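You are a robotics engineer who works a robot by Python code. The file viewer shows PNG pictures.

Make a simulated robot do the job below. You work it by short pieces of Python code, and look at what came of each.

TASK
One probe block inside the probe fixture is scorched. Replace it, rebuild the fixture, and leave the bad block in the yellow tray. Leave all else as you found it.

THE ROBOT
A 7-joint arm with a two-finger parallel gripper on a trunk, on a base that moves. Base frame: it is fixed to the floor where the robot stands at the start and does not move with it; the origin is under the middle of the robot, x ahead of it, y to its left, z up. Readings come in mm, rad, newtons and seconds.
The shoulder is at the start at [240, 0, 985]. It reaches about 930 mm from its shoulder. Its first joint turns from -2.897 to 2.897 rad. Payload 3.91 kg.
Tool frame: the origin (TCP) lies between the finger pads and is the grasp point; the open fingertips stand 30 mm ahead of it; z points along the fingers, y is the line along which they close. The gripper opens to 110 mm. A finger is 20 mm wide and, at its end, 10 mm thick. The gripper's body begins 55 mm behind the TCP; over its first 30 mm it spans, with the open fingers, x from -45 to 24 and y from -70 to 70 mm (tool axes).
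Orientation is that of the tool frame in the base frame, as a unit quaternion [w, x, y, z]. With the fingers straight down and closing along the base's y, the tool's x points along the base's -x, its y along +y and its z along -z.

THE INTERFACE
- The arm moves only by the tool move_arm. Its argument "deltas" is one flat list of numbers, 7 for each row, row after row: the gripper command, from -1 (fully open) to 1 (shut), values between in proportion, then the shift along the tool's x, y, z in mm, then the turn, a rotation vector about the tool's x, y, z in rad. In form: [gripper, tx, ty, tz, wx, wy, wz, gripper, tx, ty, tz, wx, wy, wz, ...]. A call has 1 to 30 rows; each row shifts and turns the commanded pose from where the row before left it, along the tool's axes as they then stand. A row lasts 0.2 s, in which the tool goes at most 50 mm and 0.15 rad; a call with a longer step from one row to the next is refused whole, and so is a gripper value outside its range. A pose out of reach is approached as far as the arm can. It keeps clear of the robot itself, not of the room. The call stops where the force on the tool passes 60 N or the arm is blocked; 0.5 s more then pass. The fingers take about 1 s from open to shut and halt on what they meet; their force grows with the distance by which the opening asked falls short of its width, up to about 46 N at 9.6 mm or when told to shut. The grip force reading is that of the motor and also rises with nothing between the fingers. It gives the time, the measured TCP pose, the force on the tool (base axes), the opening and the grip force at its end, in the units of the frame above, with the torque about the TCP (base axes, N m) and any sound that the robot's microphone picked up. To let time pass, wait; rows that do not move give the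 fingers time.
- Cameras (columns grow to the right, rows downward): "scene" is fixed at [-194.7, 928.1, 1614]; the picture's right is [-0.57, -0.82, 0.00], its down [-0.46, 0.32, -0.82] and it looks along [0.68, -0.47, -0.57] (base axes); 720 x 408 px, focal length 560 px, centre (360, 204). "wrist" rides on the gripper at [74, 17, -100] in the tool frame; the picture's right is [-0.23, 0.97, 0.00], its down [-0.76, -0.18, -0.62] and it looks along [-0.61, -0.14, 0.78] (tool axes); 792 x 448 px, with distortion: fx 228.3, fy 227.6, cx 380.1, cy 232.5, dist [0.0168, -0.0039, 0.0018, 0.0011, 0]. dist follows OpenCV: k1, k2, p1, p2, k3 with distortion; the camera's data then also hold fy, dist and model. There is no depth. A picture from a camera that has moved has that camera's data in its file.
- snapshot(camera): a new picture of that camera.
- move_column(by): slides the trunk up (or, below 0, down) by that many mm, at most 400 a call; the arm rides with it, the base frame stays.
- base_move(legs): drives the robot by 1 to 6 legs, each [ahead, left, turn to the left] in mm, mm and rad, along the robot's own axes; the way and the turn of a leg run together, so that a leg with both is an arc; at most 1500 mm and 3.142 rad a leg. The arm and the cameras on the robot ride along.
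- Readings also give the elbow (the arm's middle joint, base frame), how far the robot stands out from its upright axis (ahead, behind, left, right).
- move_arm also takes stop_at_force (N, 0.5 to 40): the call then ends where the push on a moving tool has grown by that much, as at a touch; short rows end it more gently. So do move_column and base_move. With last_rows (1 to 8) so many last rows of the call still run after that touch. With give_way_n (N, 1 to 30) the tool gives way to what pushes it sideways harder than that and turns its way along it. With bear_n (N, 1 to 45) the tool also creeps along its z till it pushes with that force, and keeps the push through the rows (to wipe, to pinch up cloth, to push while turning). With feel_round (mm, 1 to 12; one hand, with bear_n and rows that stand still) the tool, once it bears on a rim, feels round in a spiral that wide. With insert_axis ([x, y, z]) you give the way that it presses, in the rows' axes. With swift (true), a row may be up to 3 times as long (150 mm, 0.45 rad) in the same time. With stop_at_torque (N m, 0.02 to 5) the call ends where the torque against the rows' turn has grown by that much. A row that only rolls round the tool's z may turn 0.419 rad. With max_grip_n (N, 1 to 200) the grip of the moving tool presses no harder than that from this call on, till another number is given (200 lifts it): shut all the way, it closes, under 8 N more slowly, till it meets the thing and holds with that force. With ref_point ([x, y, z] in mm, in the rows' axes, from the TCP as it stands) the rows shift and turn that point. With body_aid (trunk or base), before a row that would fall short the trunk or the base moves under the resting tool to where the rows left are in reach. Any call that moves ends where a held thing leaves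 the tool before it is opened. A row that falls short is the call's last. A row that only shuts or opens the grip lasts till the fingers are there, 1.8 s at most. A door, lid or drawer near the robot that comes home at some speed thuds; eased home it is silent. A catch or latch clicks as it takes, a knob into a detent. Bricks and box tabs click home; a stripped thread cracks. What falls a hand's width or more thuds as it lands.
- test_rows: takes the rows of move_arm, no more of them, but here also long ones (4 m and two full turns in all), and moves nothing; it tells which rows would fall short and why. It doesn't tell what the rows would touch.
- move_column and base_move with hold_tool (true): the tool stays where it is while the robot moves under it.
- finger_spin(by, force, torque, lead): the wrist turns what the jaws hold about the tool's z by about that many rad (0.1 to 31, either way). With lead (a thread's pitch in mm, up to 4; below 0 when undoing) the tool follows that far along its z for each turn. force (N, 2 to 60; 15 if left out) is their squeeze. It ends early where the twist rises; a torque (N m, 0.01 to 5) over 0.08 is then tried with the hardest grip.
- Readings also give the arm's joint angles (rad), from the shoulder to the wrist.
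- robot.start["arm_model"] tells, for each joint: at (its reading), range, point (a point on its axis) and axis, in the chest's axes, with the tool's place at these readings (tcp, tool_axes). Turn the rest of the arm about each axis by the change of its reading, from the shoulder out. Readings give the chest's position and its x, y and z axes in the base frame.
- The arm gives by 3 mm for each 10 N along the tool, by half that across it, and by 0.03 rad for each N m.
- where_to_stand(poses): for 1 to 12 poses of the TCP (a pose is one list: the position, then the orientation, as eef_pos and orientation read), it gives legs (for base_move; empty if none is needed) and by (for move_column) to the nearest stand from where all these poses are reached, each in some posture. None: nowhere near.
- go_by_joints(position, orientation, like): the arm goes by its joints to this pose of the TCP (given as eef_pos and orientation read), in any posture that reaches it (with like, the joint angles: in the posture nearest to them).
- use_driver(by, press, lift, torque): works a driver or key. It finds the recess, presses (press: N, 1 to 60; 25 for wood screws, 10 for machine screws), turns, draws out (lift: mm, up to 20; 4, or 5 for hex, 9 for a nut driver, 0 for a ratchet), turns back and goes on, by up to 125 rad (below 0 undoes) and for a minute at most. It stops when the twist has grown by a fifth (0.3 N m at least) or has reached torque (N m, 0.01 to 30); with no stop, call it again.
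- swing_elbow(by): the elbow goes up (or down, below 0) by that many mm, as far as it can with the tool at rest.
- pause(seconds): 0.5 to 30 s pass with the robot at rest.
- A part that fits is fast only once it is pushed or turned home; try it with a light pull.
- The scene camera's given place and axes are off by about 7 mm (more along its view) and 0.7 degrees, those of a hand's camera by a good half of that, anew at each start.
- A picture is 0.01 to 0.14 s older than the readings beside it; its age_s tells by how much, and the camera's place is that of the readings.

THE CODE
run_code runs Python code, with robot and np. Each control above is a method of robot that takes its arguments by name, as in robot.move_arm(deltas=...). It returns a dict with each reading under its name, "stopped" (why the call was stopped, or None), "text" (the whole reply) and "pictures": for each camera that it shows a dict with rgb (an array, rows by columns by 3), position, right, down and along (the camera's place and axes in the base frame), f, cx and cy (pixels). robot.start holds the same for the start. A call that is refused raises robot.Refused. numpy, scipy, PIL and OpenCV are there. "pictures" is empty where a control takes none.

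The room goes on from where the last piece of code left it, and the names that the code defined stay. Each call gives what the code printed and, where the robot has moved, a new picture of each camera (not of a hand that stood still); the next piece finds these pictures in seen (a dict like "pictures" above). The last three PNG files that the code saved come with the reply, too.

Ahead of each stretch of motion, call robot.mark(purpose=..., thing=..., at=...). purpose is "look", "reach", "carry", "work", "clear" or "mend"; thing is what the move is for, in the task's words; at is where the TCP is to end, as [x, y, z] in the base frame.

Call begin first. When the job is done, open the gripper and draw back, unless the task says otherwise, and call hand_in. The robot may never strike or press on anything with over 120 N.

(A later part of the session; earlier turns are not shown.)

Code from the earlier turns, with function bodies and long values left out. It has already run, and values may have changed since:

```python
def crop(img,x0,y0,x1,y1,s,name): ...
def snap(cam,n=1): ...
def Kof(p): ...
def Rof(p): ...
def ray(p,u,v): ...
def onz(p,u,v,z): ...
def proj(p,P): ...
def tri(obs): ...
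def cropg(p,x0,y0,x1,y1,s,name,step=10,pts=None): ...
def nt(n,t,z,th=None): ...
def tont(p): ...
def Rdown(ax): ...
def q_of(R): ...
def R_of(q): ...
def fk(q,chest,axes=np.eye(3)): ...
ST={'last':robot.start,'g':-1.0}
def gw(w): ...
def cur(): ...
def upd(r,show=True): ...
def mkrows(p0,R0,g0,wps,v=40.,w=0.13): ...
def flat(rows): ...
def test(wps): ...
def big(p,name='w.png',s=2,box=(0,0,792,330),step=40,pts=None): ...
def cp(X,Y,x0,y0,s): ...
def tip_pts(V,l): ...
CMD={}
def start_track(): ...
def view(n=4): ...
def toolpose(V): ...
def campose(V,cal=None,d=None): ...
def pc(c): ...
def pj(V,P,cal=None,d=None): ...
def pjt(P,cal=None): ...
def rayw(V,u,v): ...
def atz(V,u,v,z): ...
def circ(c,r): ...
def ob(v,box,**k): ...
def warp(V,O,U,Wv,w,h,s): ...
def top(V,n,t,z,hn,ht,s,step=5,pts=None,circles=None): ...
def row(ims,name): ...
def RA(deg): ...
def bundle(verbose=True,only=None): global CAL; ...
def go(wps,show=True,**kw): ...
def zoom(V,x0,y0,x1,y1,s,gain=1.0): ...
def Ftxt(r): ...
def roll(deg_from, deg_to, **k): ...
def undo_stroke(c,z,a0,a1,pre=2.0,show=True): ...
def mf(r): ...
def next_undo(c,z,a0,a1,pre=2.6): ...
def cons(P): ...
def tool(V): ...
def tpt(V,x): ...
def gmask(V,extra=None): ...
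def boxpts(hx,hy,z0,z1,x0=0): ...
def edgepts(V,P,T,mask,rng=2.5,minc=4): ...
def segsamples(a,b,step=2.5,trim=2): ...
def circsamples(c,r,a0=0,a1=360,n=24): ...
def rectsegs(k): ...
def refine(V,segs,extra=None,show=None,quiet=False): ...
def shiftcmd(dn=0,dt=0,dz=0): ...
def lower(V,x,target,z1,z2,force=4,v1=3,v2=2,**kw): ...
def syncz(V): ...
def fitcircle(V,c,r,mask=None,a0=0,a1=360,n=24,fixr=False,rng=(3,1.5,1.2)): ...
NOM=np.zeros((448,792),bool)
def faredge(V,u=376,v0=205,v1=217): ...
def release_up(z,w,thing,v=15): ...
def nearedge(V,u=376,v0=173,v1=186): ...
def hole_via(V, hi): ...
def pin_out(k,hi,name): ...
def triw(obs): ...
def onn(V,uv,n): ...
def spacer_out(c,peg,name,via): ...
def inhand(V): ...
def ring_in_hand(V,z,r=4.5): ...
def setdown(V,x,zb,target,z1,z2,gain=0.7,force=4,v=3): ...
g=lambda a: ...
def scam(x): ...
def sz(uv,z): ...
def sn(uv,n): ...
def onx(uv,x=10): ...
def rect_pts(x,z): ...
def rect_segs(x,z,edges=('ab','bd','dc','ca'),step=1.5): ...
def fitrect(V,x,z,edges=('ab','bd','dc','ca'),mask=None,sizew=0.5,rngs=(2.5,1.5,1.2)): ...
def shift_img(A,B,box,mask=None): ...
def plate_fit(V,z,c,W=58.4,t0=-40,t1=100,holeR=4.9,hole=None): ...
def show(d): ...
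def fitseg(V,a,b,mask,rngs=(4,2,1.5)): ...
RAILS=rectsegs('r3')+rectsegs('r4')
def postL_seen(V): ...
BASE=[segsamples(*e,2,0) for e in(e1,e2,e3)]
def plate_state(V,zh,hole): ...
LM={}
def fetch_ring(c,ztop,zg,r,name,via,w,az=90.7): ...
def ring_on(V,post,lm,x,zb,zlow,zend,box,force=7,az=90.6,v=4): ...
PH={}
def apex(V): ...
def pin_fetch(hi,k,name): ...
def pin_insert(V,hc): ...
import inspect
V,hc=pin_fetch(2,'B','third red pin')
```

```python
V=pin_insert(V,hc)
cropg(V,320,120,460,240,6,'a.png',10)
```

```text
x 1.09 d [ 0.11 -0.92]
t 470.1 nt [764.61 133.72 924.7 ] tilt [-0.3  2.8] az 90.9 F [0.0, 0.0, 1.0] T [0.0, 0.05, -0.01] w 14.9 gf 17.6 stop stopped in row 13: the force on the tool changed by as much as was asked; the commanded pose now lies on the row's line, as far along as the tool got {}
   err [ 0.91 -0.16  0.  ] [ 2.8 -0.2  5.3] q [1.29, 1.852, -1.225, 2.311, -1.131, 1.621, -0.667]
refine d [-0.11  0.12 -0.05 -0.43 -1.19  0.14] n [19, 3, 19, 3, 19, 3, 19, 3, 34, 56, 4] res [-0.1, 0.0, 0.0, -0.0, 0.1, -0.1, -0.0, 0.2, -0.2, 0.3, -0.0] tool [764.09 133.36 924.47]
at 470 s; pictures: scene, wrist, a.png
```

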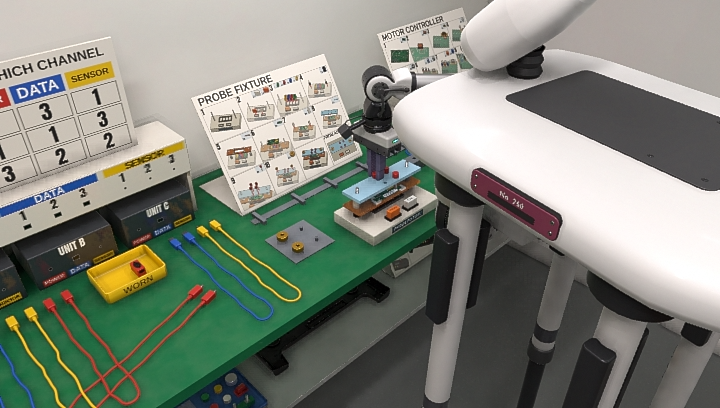

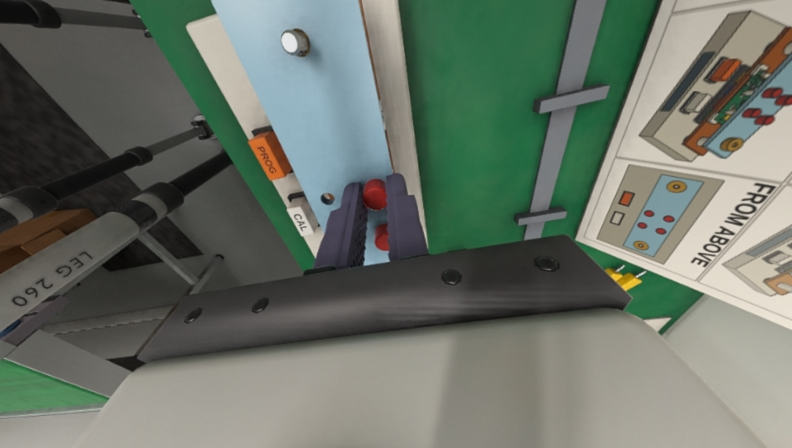

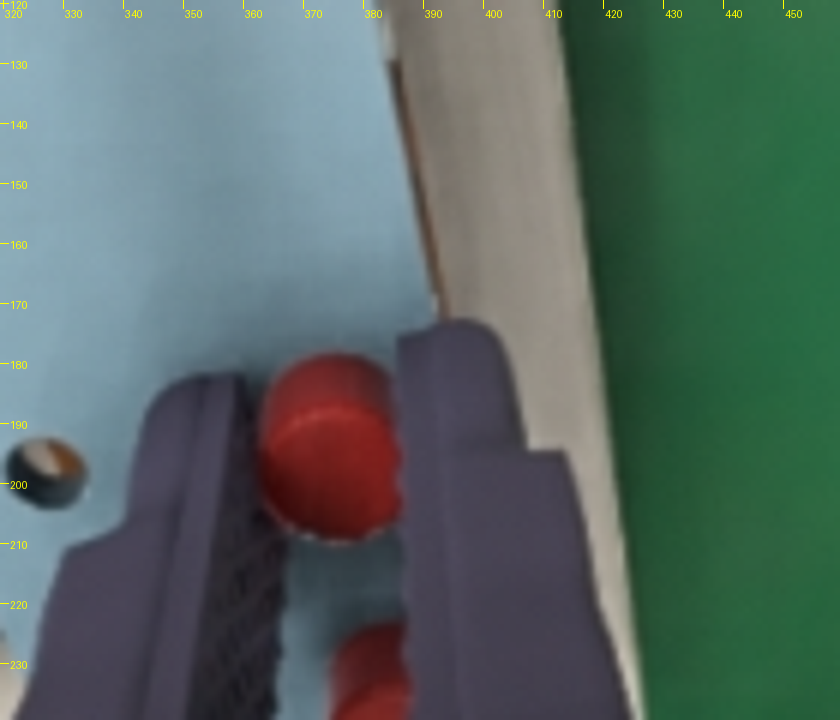

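```python
syncz(V)
r=release_up(940,22.5,'third red pin')
V,hc=pin_fetch(3,'A','fourth red pin')
```

```text
pin seen [ 832.  -176.2  848.3] d [-2.1   1.12] z 886.6
t 475.6 nt [ 834.98 -177.76  866.7 ] tilt [-0.3  2.8] az 90.9 F [-0.6, 0.3, -0.2] T [-0.03, 0.01, -0.03] w 25.8 gf 0.0 stop None {}
   err [ 2.04 -0.43 -1.6 ] [ 2.8 -0.2  5.3] q [1.431, 1.703, -1.475, 1.609, -1.431, 1.658, -1.557]
   >> {'mean force: [0.13, 0.2, -0.21]'}
t 480.4 nt [730.8  135.26 969.8 ] tilt [-0.3  2.8] az 90.9 F [0.4, 0.3, 0.1] T [-0.01, 0.02, -0.02] w 14.7 gf 17.9 stop None {}
   err [-0.56 -0.14 -0.2 ] [ 2.8 -0.2  5.3] q [1.386, 1.927, -1.075, 2.334, -0.972, 1.648, -0.684]
near 180.85 apex 168.77 hole [731.5 135.5 892.6] 4.39 tool tip [731.4 135.8 905.6]
at 480 s; pictures: scene, wrist, a.png
```

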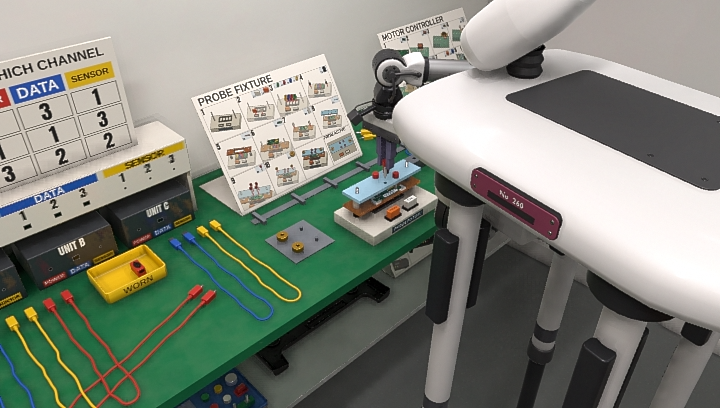

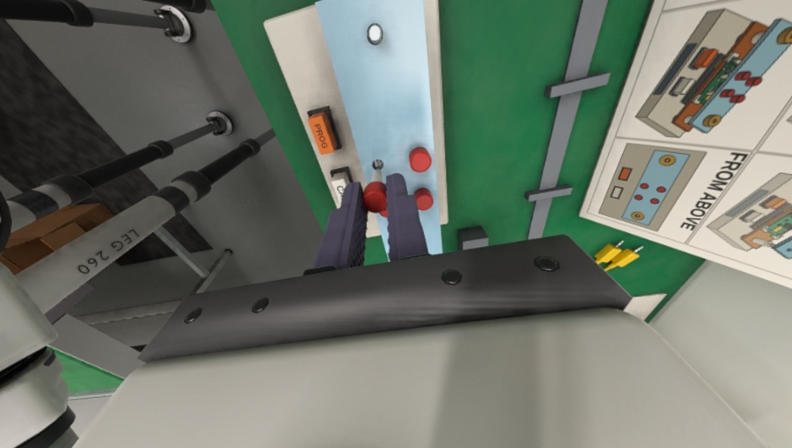

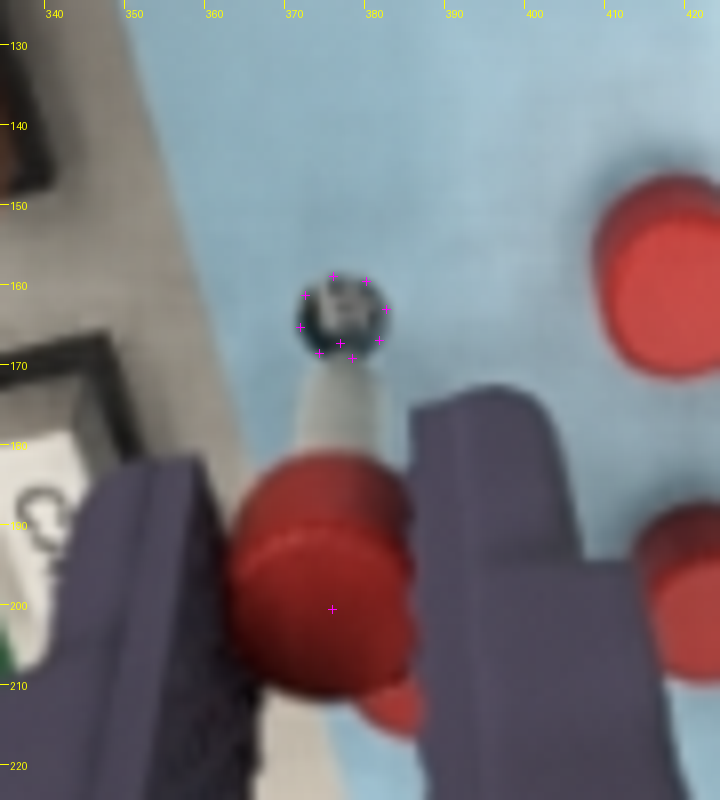

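```python
V=pin_insert(V,hc)
cropg(V,320,120,460,240,6,'a.png',10)
```

```text
x -0.8 d [ 0.14 -0.27]
t 483.7 nt [730.49 134.6  924.  ] tilt [-0.3  2.8] az 90.9 F [0.1, -0.3, -0.2] T [0.02, 0.03, 0.01] w 14.7 gf 18.1 stop stopped in row 13: the force on the tool changed by as much as was asked; the commanded pose now lies on the row's line, as far along as the tool got {}
   err [-0.98 -1.4   0.  ] [ 2.8 -0.2  5.3] q [1.381, 1.883, -1.185, 2.405, -1.08, 1.58, -0.66]
refine d [ 0.95  0.15 -0.05  0.03 -0.03  0.31] n [19, 3, 19, 3, 19, 3, 19, 3, 43, 53, 4] res [-0.0, -0.0, 0.0, 0.0, 0.0, 0.0, 0.2, 0.2, 0.0, -0.0, 0.0] tool [730.87 135.56 923.9 ]
at 484 s; pictures: scene, wrist, a.png
```

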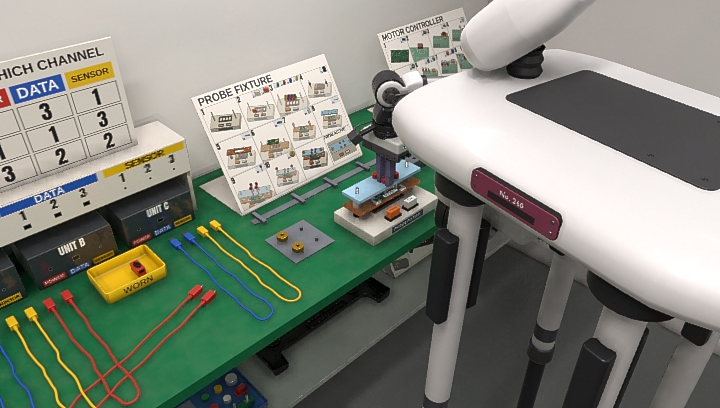

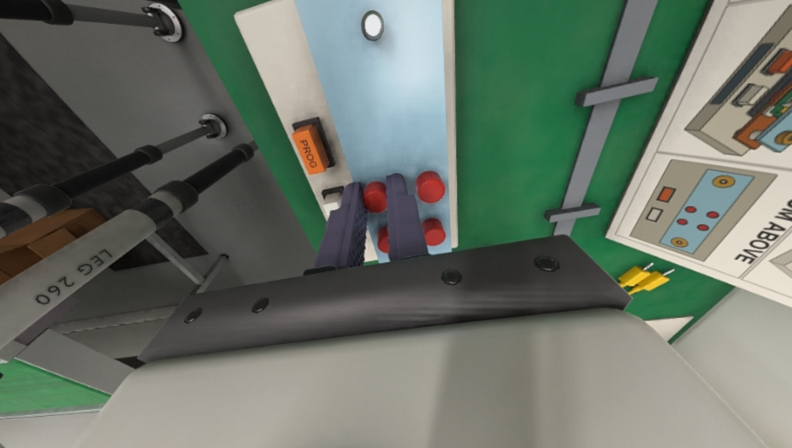

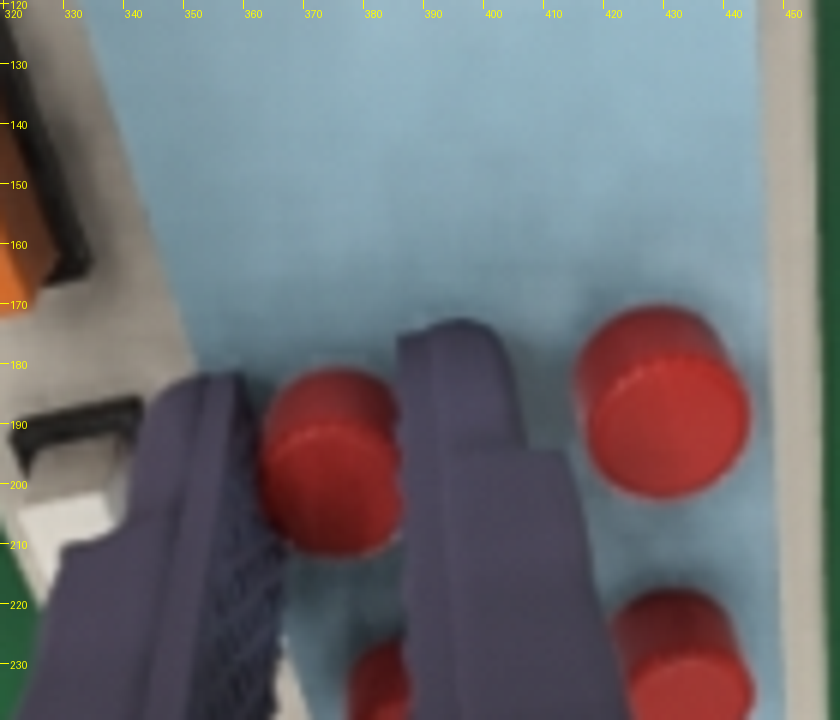

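```python
syncz(V)
r=release_up(944,22.5,'fourth red pin')
cN=np.array([819.9,377.3]);zg=835.2
robot.mark(purpose='reach',thing='brass nut',at=list(nt(*cN,zg)))
via=[dict(p=nt(745,170,956),v=40,g=gw(39)),dict(p=nt(775,260,950),v=48),dict(p=nt(810,355,905),v=42)]
go(via+[dict(p=nt(*cN,zg+42),R=RA(90.6),v=20,g=gw(39)),dict(p=nt(*cN,zg+24),v=9)])
V=view(3);refine(V,rectsegs('pp'),boxpts(15,15,10,44))
s,rr=fitcircle(V,[*cN,818.3],4.45,NOM);d=s[:2]-tpt(V,[0,0,30])[:2];print('seen',s.round(1),round(rr,2),'d',d.round(2),'z',tool(V)[0].round(1))
cropg(V,325,135,435,235,8,'a.png',10,np.r_[pj(V,circ(s,rr)[::6]),pj(V,circ(s,13.5)[::4])])
```

```text
t 487.5 nt [819.83 376.66 859.6 ] tilt [-0.3  2.8] az 90.9 F [0.2, 0.2, -0.2] T [0.02, -0.02, 0.0] w 38.7 gf 0.1 stop None {}
   err [-0.07 -0.64  0.4 ] [ 2.8 -0.2  5.3] q [0.487, 1.871, -1.517, 2.108, -1.288, 1.461, -0.134]
refine d [-0.25  0.64 -0.15  0.03  0.02  0.03] n [45, 11, 22] res [-0.0, 0.0, 0.0] tool [818.9  376.71 859.1 ]
seen [819.9 377.4 818.3] 4.37 d [0.96 0.63] z [818.9 376.7 859.1]
at 487 s; pictures: scene, wrist, a.png
```

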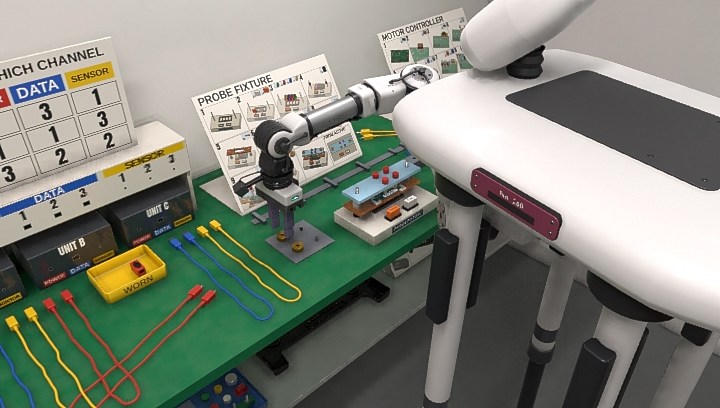

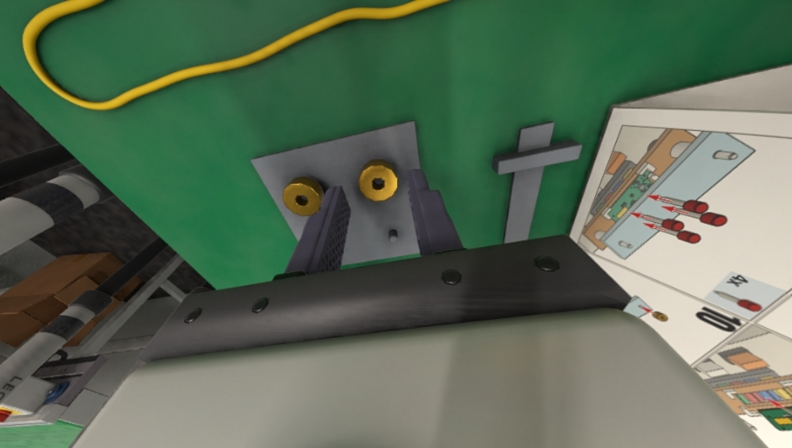

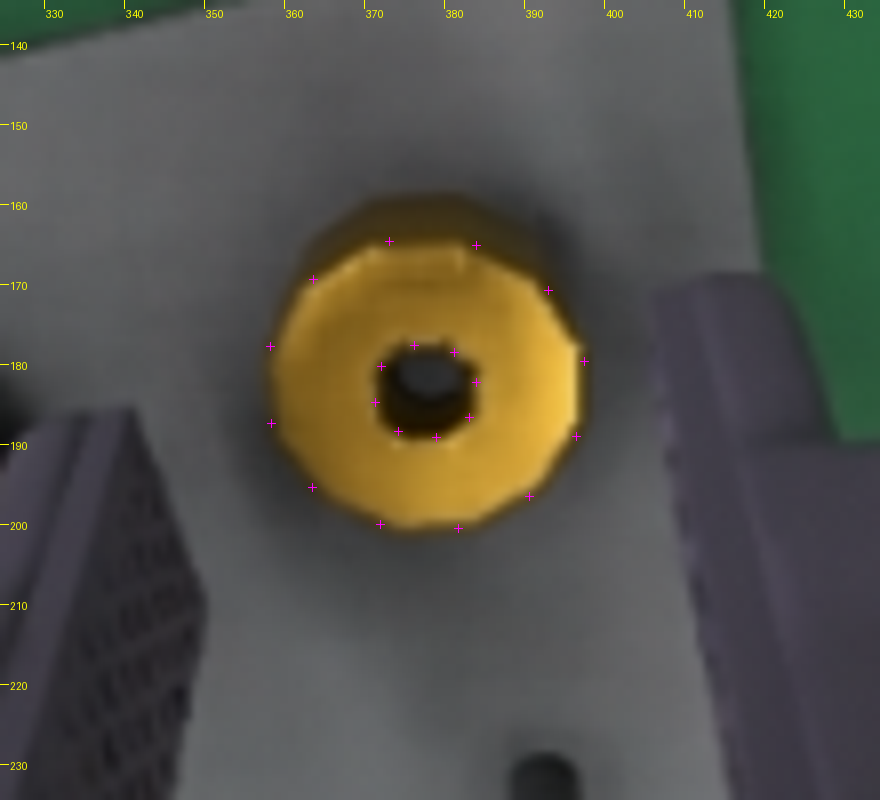

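```python
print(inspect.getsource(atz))
for px in [(371,165.5),(381.5,165.5),(391,170),(396.5,178),(396,189),(390,196.5),(382,200.3),(373,200.3),(363,170)]:
    P=atz(V,px,818.3)
    print(px,P, )
```

```text
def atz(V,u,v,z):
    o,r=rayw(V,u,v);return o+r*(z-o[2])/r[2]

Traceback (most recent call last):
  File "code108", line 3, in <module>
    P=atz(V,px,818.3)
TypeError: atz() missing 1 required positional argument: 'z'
at 487 s; pictures: none, as the robot has not moved
```

```python
for px in [(371,165.5),(381.5,165.5),(391,170),(396.5,178),(396,189),(390,196.5),(382,200.3),(373,200.3),(363,170)]:
    P=atz(V,*px,818.3)
    d_=P[:2]-s[:2]
    print(px,P.round(1),np.linalg.norm(d_).round(1),(np.degrees(np.arctan2(d_[1],d_[0]))%30).round(1))
print(tont(RA(90.6)[:,1]),tont(RA(100.6)[:,1]))
```

```text
(371, 165.5) [818.4 390.7 818.3] 13.3 6.4
(381.5, 165.5) [825.  389.2 818.3] 12.9 6.8
(391, 170) [830.4 385.  818.3] 12.9 5.9
(396.5, 178) [832.9 378.7 818.3] 13.1 5.7
(396, 189) [831.2 370.8 818.3] 13.1 29.7
(390, 196.5) [826.1 365.9 818.3] 13.1 28.5
(382, 200.3) [820.  364.1 818.3] 13.3 0.6
(373, 200.3) [813.8 365.4 818.3] 13.5 3.0
(363, 170) [812.6 388.8 818.3] 13.5 2.5
[0.99994517 0.01047178 0.        ] [0.98293535 0.18395135 0.        ]
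at 487 s; pictures: none, as the robot has not moved
```

```python
k=tont(CMD['p'])[:2]+0.6*d
r_=go([dict(p=nt(*k,846),R=RA(107.6),v=7,w=0.15),dict(p=nt(*k,835.5),v=6)],stop_at_force=5);assert not r_['stopped']
r_=go([dict(g=1)],max_grip_n=20,show=False);print('w',r_['width'])
V=view(3);refine(V,rectsegs('pp'),boxpts(15,15,10,44));zt=tool(V)[0][2]-818.3;x,rr=ring_in_hand(V,zt,4.45);print('in hand',x.round(2),round(rr,2),round(zt,1))
cropg(V,335,160,425,240,8,'a.png',10,pjt(np.array([[x[0]+rr*np.cos(a),x[1]+rr*np.sin(a),zt] for a in np.arange(0,6.28,0.5)])))
```

```text
t 488.8 nt [820.07 378.14 836.7 ] tilt [1.4 6.2] az 107.67 F [-0.1, -0.6, 0.4] T [0.03, 0.02, -0.04] w 38.7 gf 0.1 stop None {}
   err [-0.4   0.46  1.2 ] [ 5.8 -2.4  1.2] q [0.475, 1.817, -1.55, 2.114, -1.349, 1.459, -0.412]
   >> {'mean force: [-0.03, -0.07, 0.06]'}
w 24.6
refine d [-1.06  0.28 -0.04  0.02  0.03  0.04] n [45, 7, 45] res [-0.0, 0.0, -0.0] tool [819.94 377.35 836.34]
in hand [-0.25 -0.2 ] 4.34 18.0
at 490 s; pictures: scene, wrist, a.png
```

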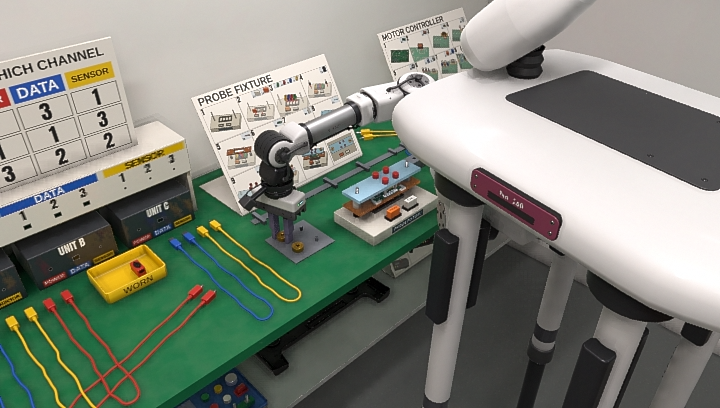

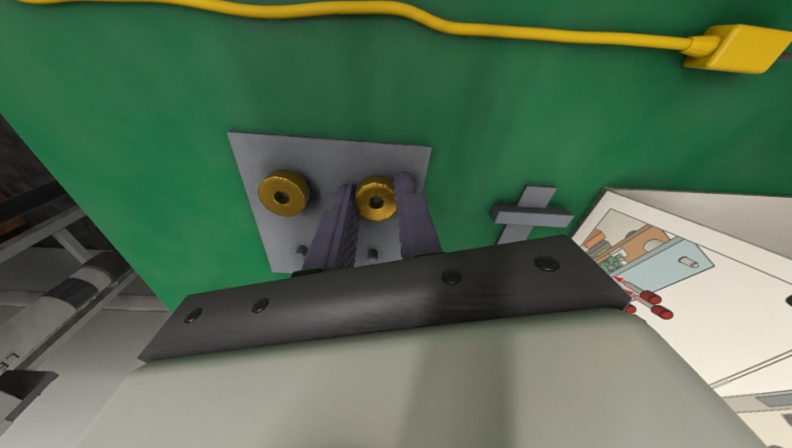

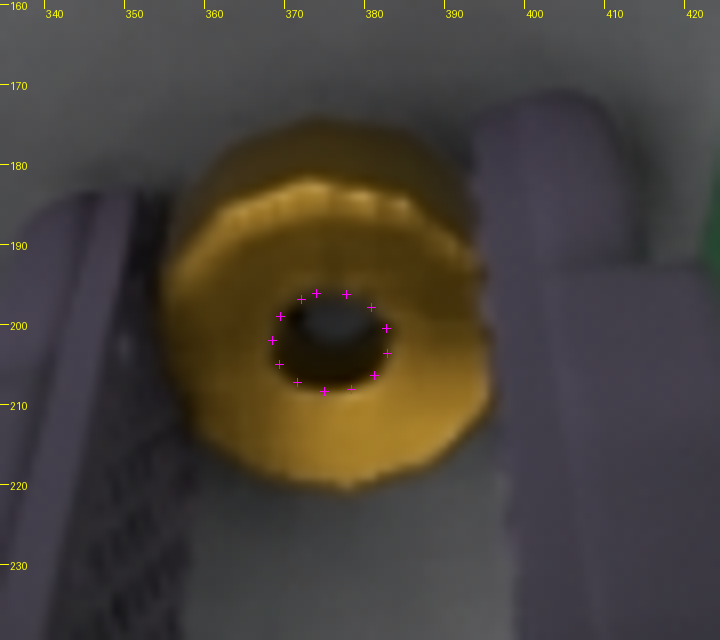

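```python
xN,ztN=x.copy(),zt
PR=np.array([747.8,41.9]);PL=np.array([746.7,212.3])
wps=[dict(p=nt(*k,862),v=9),dict(p=nt(812,350,920),R=RA(120),v=34),dict(p=nt(780,230,968),R=RA(148),v=42),dict(p=nt(752,80,986),R=RA(182),v=40),dict(p=nt(*PR,981),R=RA(197),v=20),dict(n=1)]
print(test(wps))
for n_ in ['VD','VE','VJ']:
    T=tool(globals()[n_]);print(n_,T[0].round(1),T[1][:,1].round(2))
```

```text
every row is in reach
None
VD [746.8  42.1 924. ] [ 0.97 -0.26 -0.  ]
VE [747.9  41.5 924. ] [0.96 0.27 0.  ]
VJ [746.6 212.1 924. ] [ 0.71 -0.7   0.  ]
at 490 s; pictures: scene, wrist
```

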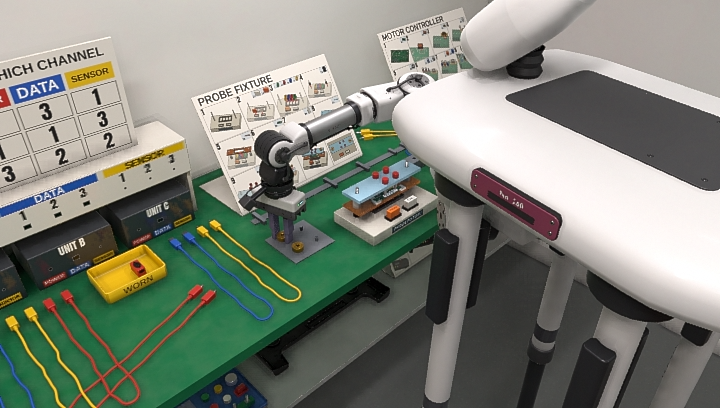

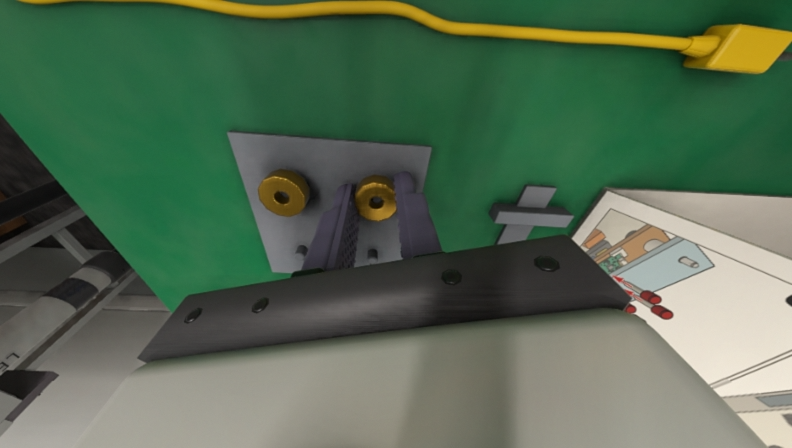

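```python
robot.mark(purpose='carry',thing='brass nut onto the right post',at=list(nt(*PR,932)))
r=go(wps)
V=view(3);box=boxpts(15,15,10,36)
refine(V,RAILS+BASE,box)
x2,rr=ring_in_hand(V,ztN,4.4);print('in hand',x2.round(2),rr)
st,sr=fitcircle(V,[*PR,907.6],3.2,NOM);print('stud',st,sr,'nut axis',tpt(V,[*xN,ztN+15.5]).round(2))
cropg(V,335,130,425,230,8,'a.png',10,np.r_[pj(V,circ(st,sr)[::6]),pj(V,circ(np.r_[st[:2],892.6],5)[::6])])
```

```text
t 494.2 nt [746.7  41.5 981.9] tilt [ 4.4 -1. ] az -162.91 F [0.1, 0.0, 0.1] T [-0.02, 0.02, -0.03] w 24.3 gf 16.5 stop None {}
   err [-1.1 -0.4  0.9] [-1.7 -4.1  1.5] q [1.482, 1.803, -1.082, 2.182, -1.091, 1.812, -2.784]
refine d [ 0.3  -0.09  0.12 -0.02 -0.13 -0.  ] n [43, 10, 8] res [0.0, -0.9, 0.1] tool [746.71  41.2  981.42]
in hand [-0.52 -0.17] 4.206987423122492
stud [748.29692785  41.85420138 907.6       ] 2.9706105326188377 nut axis [747.13  41.02 947.89]
at 494 s; pictures: scene, wrist, a.png
```

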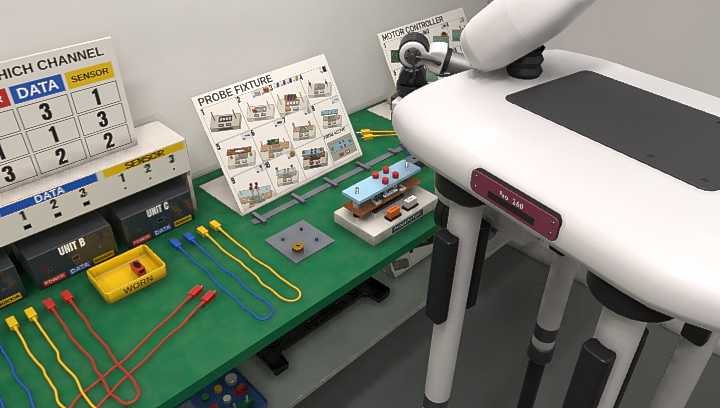

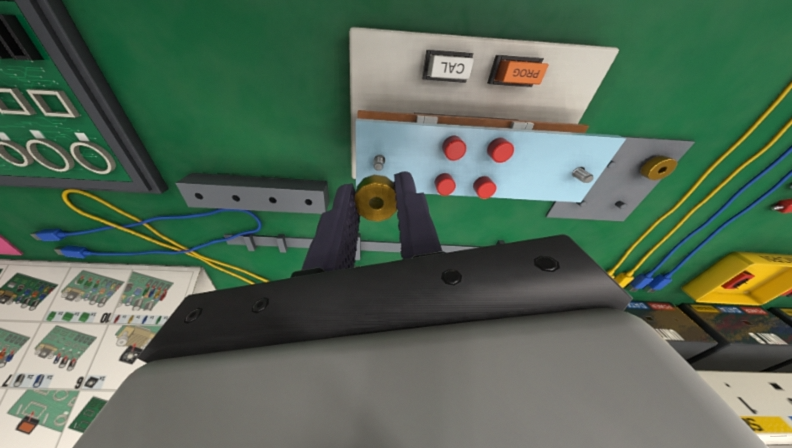

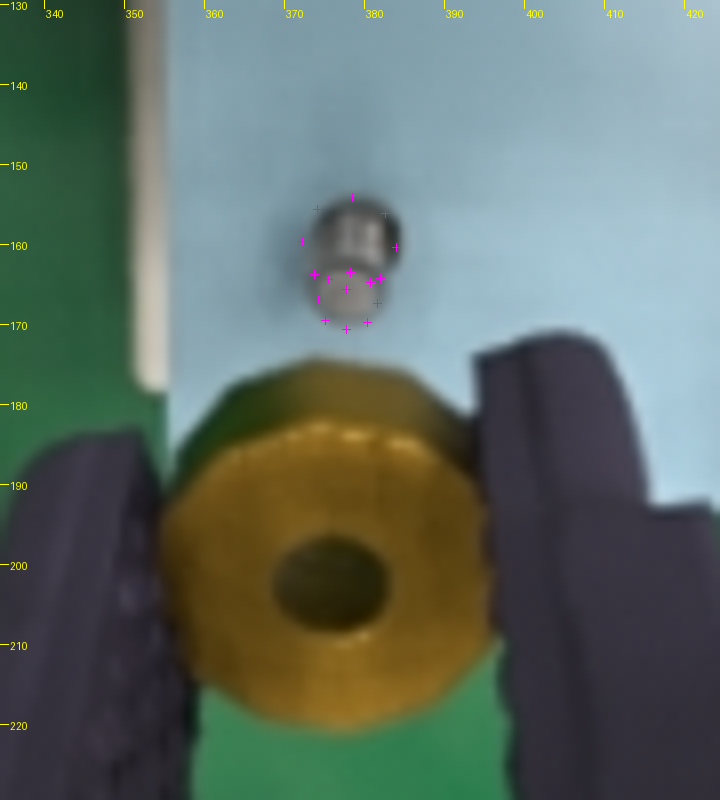

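```python
for px in [(357,120),(617,137),(584,204),(440,194),(356,175)]: print(px,atz(V,*px,892.6).round(1))
for kk in 'ABCD':
    print(kk,fitcircle(V,[*PH[kk][:2],904],8.0,NOM,rng=(2,1.2,1.2)))
V_R0=V
```

```text
(357, 120) [718.4  23.8 892.6]
(617, 137) [717.3 226.4 892.6]
(584, 204) [777.8 239.1 892.6]
(440, 194) [776.7 101.4 892.6]
(356, 175) [763.1  23.2 892.6]
A (array([731.61215017, 137.31158712, 904.        ]), np.float64(7.574092417093333))
B (array([764.40093241, 136.43039311, 904.        ]), np.float64(7.790829832351842))
C (array([732.09394746, 100.38136879, 904.        ]), np.float64(7.879931818617446))
D (array([763.71345321, 100.97884997, 904.        ]), np.float64(7.81916627917062))
at 494 s; pictures: none, as the robot has not moved
```

```python
def lineS(a,b,z,n):
    a=np.array(a,float);b=np.array(b,float);s=np.linspace(0,1,n)[:,None];P=np.c_[a+(b-a)*s,np.full(n,z)];T=np.tile(np.r_[(b-a)/np.linalg.norm(b-a),0],(n,1));return P,T
def mklm(V,segs,box):
    m=gmask(V,box);out=[]
    for P,T in segs:
        P=P.copy()
        for g in (2.0,1.2):
            q,nn,ok=edgepts(V,P,T,m,g)
            P2=np.array([atz(V,u,v,p[2]) for (u,v),p in zip(q,P)]);P[ok]=P2[ok]
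        if ok.sum()>=3: out.append((P[ok],T[ok]))
    return out
segs=[lineS((718.4,28),(717.5,200),892.6,40),lineS((722,23.7),(762,23.2),892.6,12),lineS((776.7,101),(777.7,230),892.6,20)]
for cc in [(731.6,137.3),(764.4,136.4),(732.1,100.4),(763.7,101.0)]:
    segs.append(circsamples([*cc,904],7.8,10,170,10))
LM['R197']=mklm(V,segs,box);print([len(s_[0]) for s_ in LM['R197']])
postR=np.array([748.0,41.75]);xn=(xN+x2)/2;zb=ztN+15.5
d=postR-tpt(V,[*xn,zb])[:2];print('d1',d.round(2))
c=tont(CMD['p'])[:2]+0.7*d
go([dict(p=nt(*c,951),v=10),dict(p=nt(*c,945),v=3)])
V=view(2);refine(V,LM['R197'],box,show='a.png');d=postR-tpt(V,[*xn,zb])[:2];print('d2',d.round(2),tpt(V,[*xn,zb]).round(1))
if np.abs(d).max()<1.6:
    c=c+0.7*d
    r=go([dict(p=nt(*c,943.5),v=2),dict(p=nt(*c,937),v=2.2),dict(p=nt(*c,925),v=2.5)],stop_at_force=5)
    V=view(2);refine(V,LM['R197'],box);print('bottom at',tpt(V,[*xn,zb]).round(1))
    cropg(V,335,160,425,240,8,'b.png',10)
```

```text
[29, 9, 19, 10, 10, 10, 10]
d1 [0.75 0.68]
t 495.7 nt [749.04  42.13 945.6 ] tilt [ 2.4 -1.5] az -162.94 F [0.2, 0.6, -0.7] T [-0.03, 0.0, 0.01] w 24.3 gf 16.8 stop None {}
   err [ 0.71 -0.25  0.6 ] [-1.9 -2.1  1.1] q [1.484, 1.756, -1.154, 2.234, -1.164, 1.772, -2.768]
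refine d [ 0.15  0.87 -1.38  0.24 -0.08 -0.43] n [26, 6, 19, 10, 10, 10, 10] res [-0.1, -1.1, 0.3, 0.1, -0.1, -0.3, -0.4] tool [749.27  43.54 943.79]
d2 [-1.8  -1.65] [749.8  43.4 910.3]
at 496 s; pictures: scene, wrist, a.png
```

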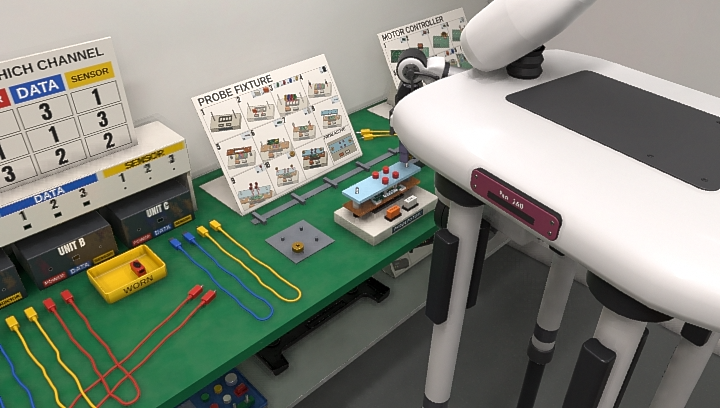

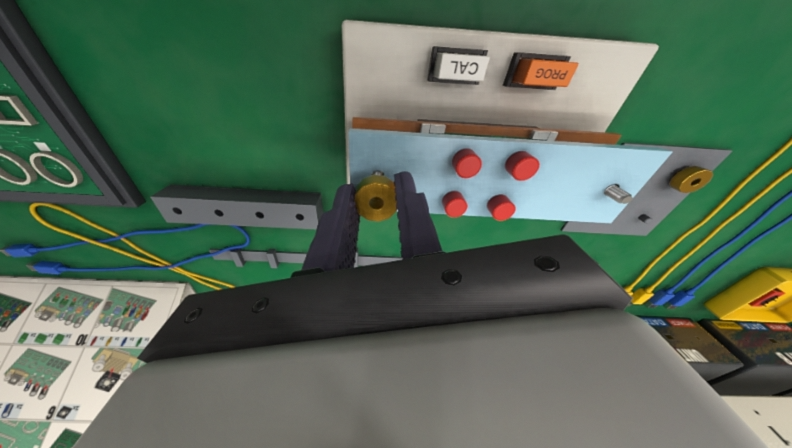

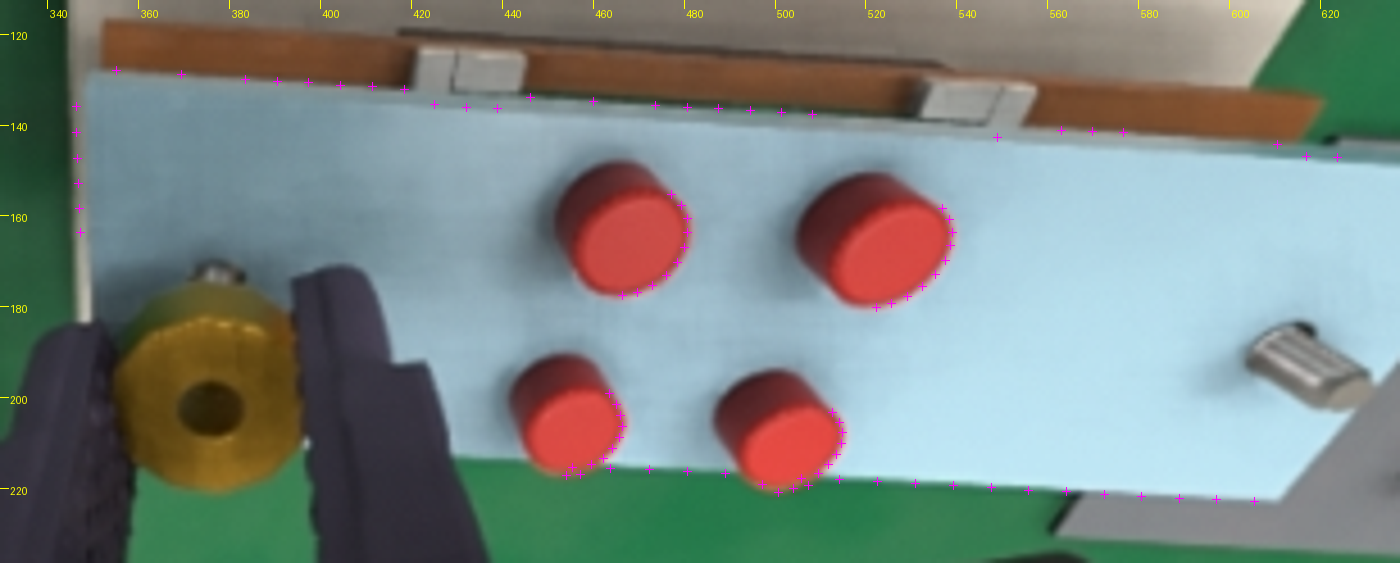

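```python
V=view(5)
for W,nm in ((V_R0,'a.png'),(V,'b.png')):
    refine(W,RAILS+BASE,box)
    h,hr=fitcircle(W,[748,42,892.6],4.7,NOM,130,230,12,fixr=True,rng=(2,1.2,1.2))
    print('foot',h.round(2),'axis@foot',tpt(W,[*xn,tool(W)[0][2]-892.6]).round(2),'nut bottom',tpt(W,[*xn,zb]).round(2))
    cropg(W,360,148,395,183,20,nm,5,pj(W,circ(h,hr)[::3]))
h,hr=fitcircle(V_R0,[748,42,892.6],4.7,NOM,80,280,16,rng=(2,1.2,1.2));print(h,hr)
```

```text
refine d [ 0.3  -0.09  0.12 -0.02 -0.13 -0.  ] n [43, 10, 8] res [0.0, -0.9, 0.1] tool [746.71  41.2  981.42]
foot [747.88  42.68 892.6 ] axis@foot [747.44  40.97 892.6 ] nut bottom [747.25  41.07 947.89]
refine d [-0.67  0.04 -0.23 -0.01  0.09  0.01] n [43, 14, 7] res [-0.0, 0.5, -0.1] tool [748.45  42.72 944.95]
foot [749.02  41.4  892.6 ] axis@foot [749.02  42.51 892.6 ] nut bottom [748.97  42.56 911.41]
[747.96183173  42.59662236 892.6       ] 4.787721744972857
at 496 s; pictures: a.png, b.png
```

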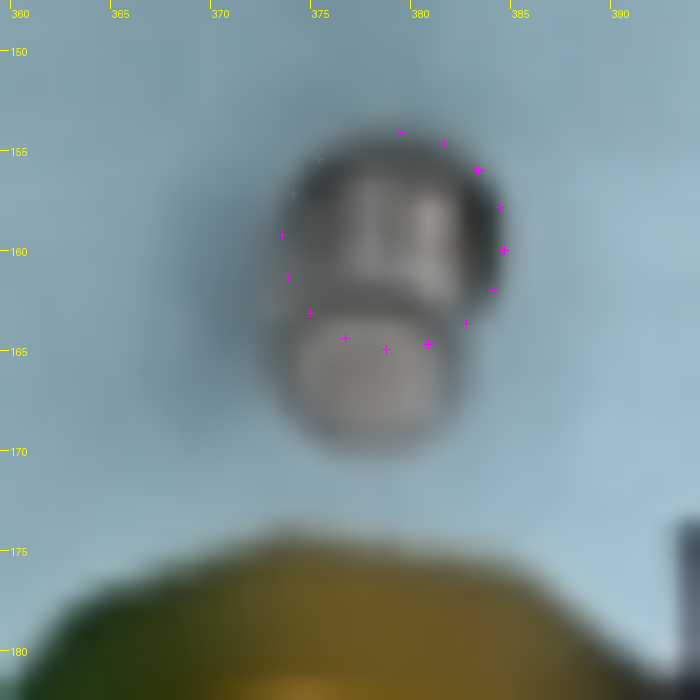

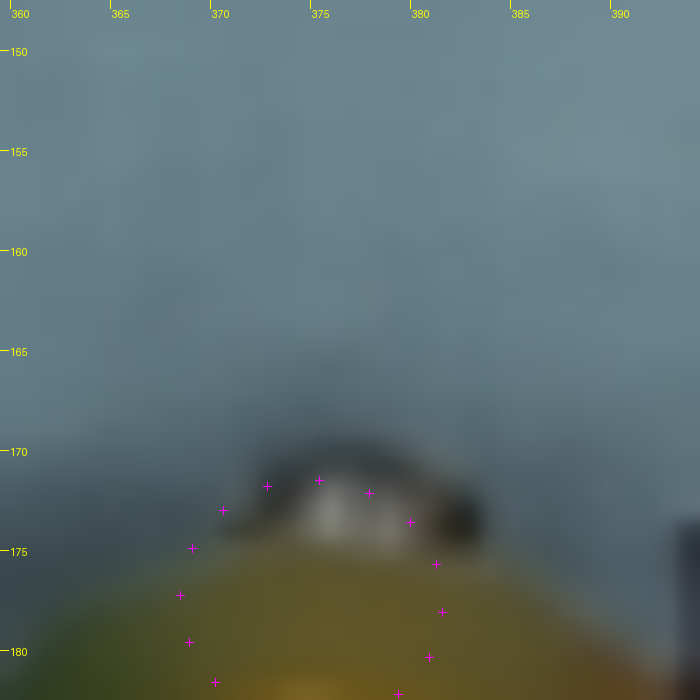

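```python
c=c+np.array([-1.0,-0.65])
r=go([dict(p=nt(*c,943.5),v=2),dict(p=nt(*c,937),v=2.2),dict(p=nt(*c,925),v=2.5)],stop_at_force=5)
V=view(3);refine(V,RAILS+BASE,box);print('bottom at',tpt(V,[*xn,zb]).round(1))
cropg(V,335,160,425,240,8,'b.png',10)
```

```text
t 497.8 nt [746.72  42.21 931.  ] tilt [3.9 0.9] az -162.94 F [-0.2, -0.2, 0.2] T [0.03, 0.04, -0.01] w 24.3 gf 16.9 stop stopped in row 8: the force on the tool changed by as much as was asked; the commanded pose now lies on the row's line, as far along as the tool got {}
   err [-0.61  0.48  0.  ] [ 0.3 -4.   1.1] q [1.489, 1.735, -1.182, 2.255, -1.196, 1.758, -2.766]
refine d [ 0.12 -0.02 -0.11 -0.04 -0.04 -0.06] n [43, 14, 6] res [-0.0, 0.3, 0.0] tool [747.55  42.28 931.37]
bottom at [748.1  42.2 897.8]
at 498 s; pictures: scene, wrist, b.png
```

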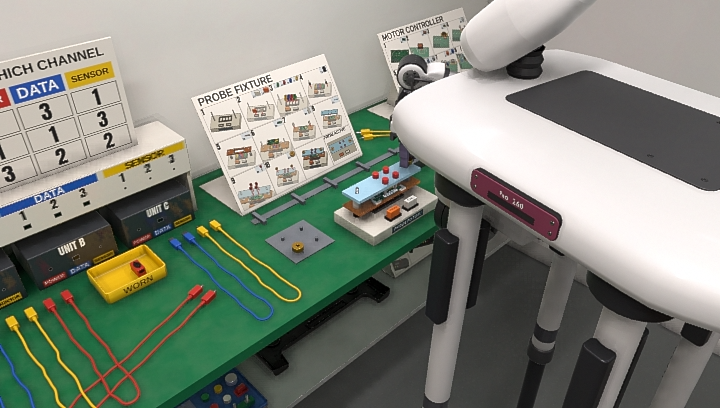

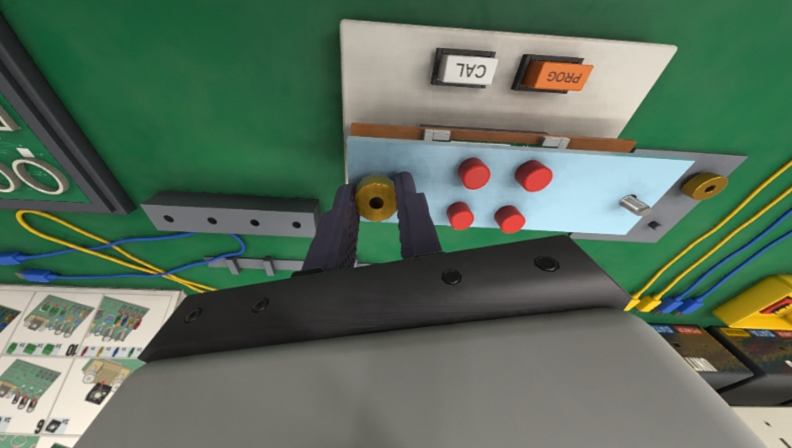

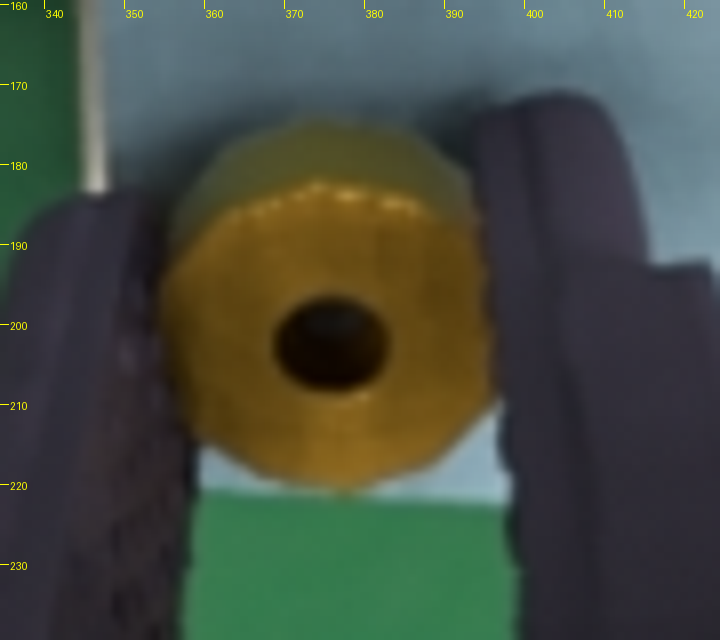

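```python
cR=np.array([747.6,41.8]);zc=931.2
robot.mark(purpose='work',thing='screw the brass nut down on the right post',at=list(nt(*cR,925.5)))
def down_rows(c,z,a0,a1,pre):
    dz=(a0-a1)/360*1.5;n=int(np.ceil(abs(a0-a1)/88))
    return [dict(p=nt(*c,z-pre-dz*(i+1)/n),R=RA(a0+(a1-a0)*(i+1)/n),w=0.33) for i in range(n)],z-dz
w_,zc=down_rows(cR,zc,197,47,1.3)
r=go([dict(p=nt(*cR,931.2-1.3))]+w_+[dict(n=2)],stop_at_torque=0.35,max_grip_n=20)
print(mf(r))
r=go([dict(p=nt(*cR,zc+2.0),n=1),dict(n=3)])
print(mf(r))
V=view(3);refine(V,RAILS+BASE,box)
cropg(V,335,160,425,240,8,'b.png',10)
```

```text
t 500.1 nt [747.05  42.36 930.5 ] tilt [1.8 0.9] az 46.81 F [-1.4, 0.2, 3.3] T [-0.03, 0.03, 0.03] w 24.3 gf 16.8 stop None {}
   err [-0.55  0.56  1.22] [ 0.6 -1.9 -3.4] q [1.559, 1.932, -1.262, 2.251, -1.101, 1.571, -0.232]
   >> {'mean force: [0.4, -0.25, 3.38]'}
[ 0.4  -0.25  3.38]
t 501.0 nt [747.05  42.36 930.5 ] tilt [-1.8 -0.9] az 47.06 F [-0.1, 0.5, -6.0] T [0.04, 0.01, -0.02] w 24.3 gf 17.3 stop None {}
   err [-0.55  0.56 -2.08] [-0.6  1.9  1.1] q [1.559, 1.93, -1.26, 2.251, -1.101, 1.571, -0.234]
   >> {'mean force: [-0.12, -0.15, -5.42]'}
[-0.12 -0.15 -5.42]
refine d [ 0.96  0.23 -2.13 -0.03 -0.13 -0.19] n [39, 13, 6] res [-0.2, 0.0, -0.2] tool [746.86  42.61 928.55]
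at 501 s; pictures: scene, wrist, b.png
```

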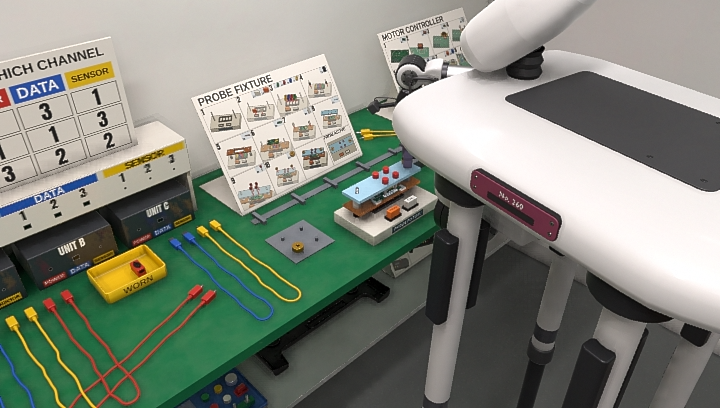

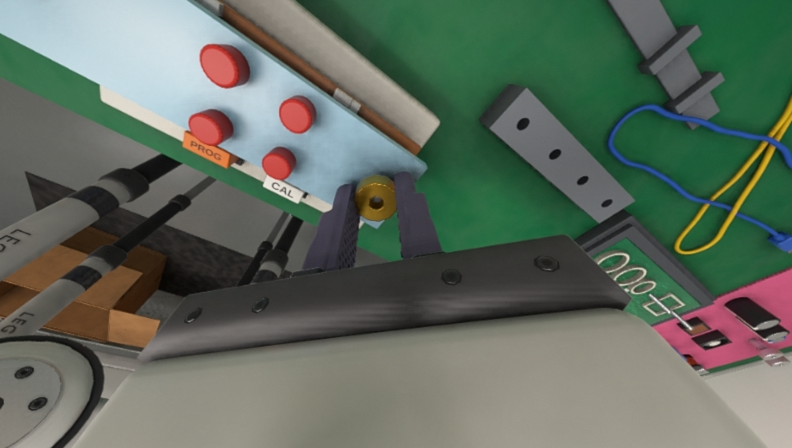

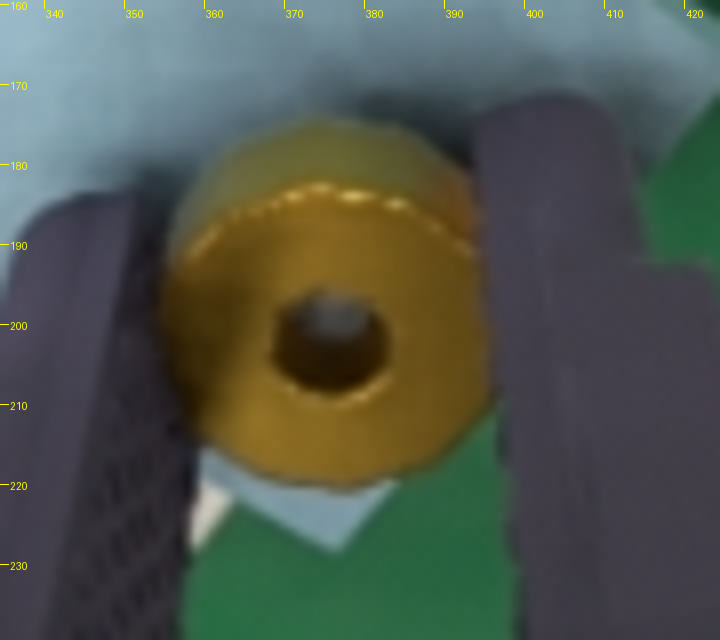

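```python
def tighten(c,z,a0,a1,pre=0.5,w=0.33,tq=0.3,show=False):
    dz=(a0-a1)/360*1.5;n=int(np.ceil((a0-a1)/88))
    r=go([dict(p=nt(*c,z),g=1),dict(g=gw(37))]+roll(ST['az'],a0)+[dict(g=1)],max_grip_n=20,show=False)
    assert not r['stopped'],r['stopped']
    wd=r['width']
    r=go([dict(p=nt(*c,z-pre-dz*(i+1)/n),R=RA(a0+(a1-a0)*(i+1)/n),w=w) for i in range(n)],stop_at_torque=tq,max_grip_n=20,show=show)
    R=cur()[1];y=tont(R[:,1]);az=(np.degrees(np.arctan2(y[1],y[0]))+90)%360
    ST['az']=az if r['stopped'] else a1
    print('t',r['t'],'w',wd,r['width'],'z',r['eef_pos'][2],'az',round(az,1),'F',r['ft_force'],'T',r['ft_torque'],r['stopped'],[l for l in r['text'].split('\n') if 'sound' in l or 'hear' in l])
    return r,z-(a0-ST['az'])/360*1.5
ST['az']=47;zc=930.5
for i in range(5):
    r,zc=tighten(cR,zc,197,47)
    if r['stopped']: break
V=view(3);print(zc)
cropg(V,335,160,425,240,8,'b.png',10)
```

```text
t 507.0 w 25.9 26.1 z 929.8 az 46.9 F [0.6, -0.1, -0.4] T [0.04, 0.03, 0.07] None []
t 512.8 w 26.1 25.8 z 928.9 az 47.0 F [1.6, 2.3, 3.1] T [-0.02, -0.07, 0.02] None []
t 519.1 w 24.4 24.2 z 927.1 az 46.7 F [2.6, 2.9, -0.6] T [0.02, -0.01, 0.03] None []
t 525.0 w 26.1 24.2 z 927.6 az 46.9 F [-0.3, -0.7, 2.8] T [-0.03, 0.02, 0.01] None []
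t 530.7 w 26.0 25.9 z 928.8 az 46.8 F [2.0, 2.2, 2.1] T [0.08, 0.02, 0.01] None []
927.375
at 531 s; pictures: scene, wrist, b.png
```

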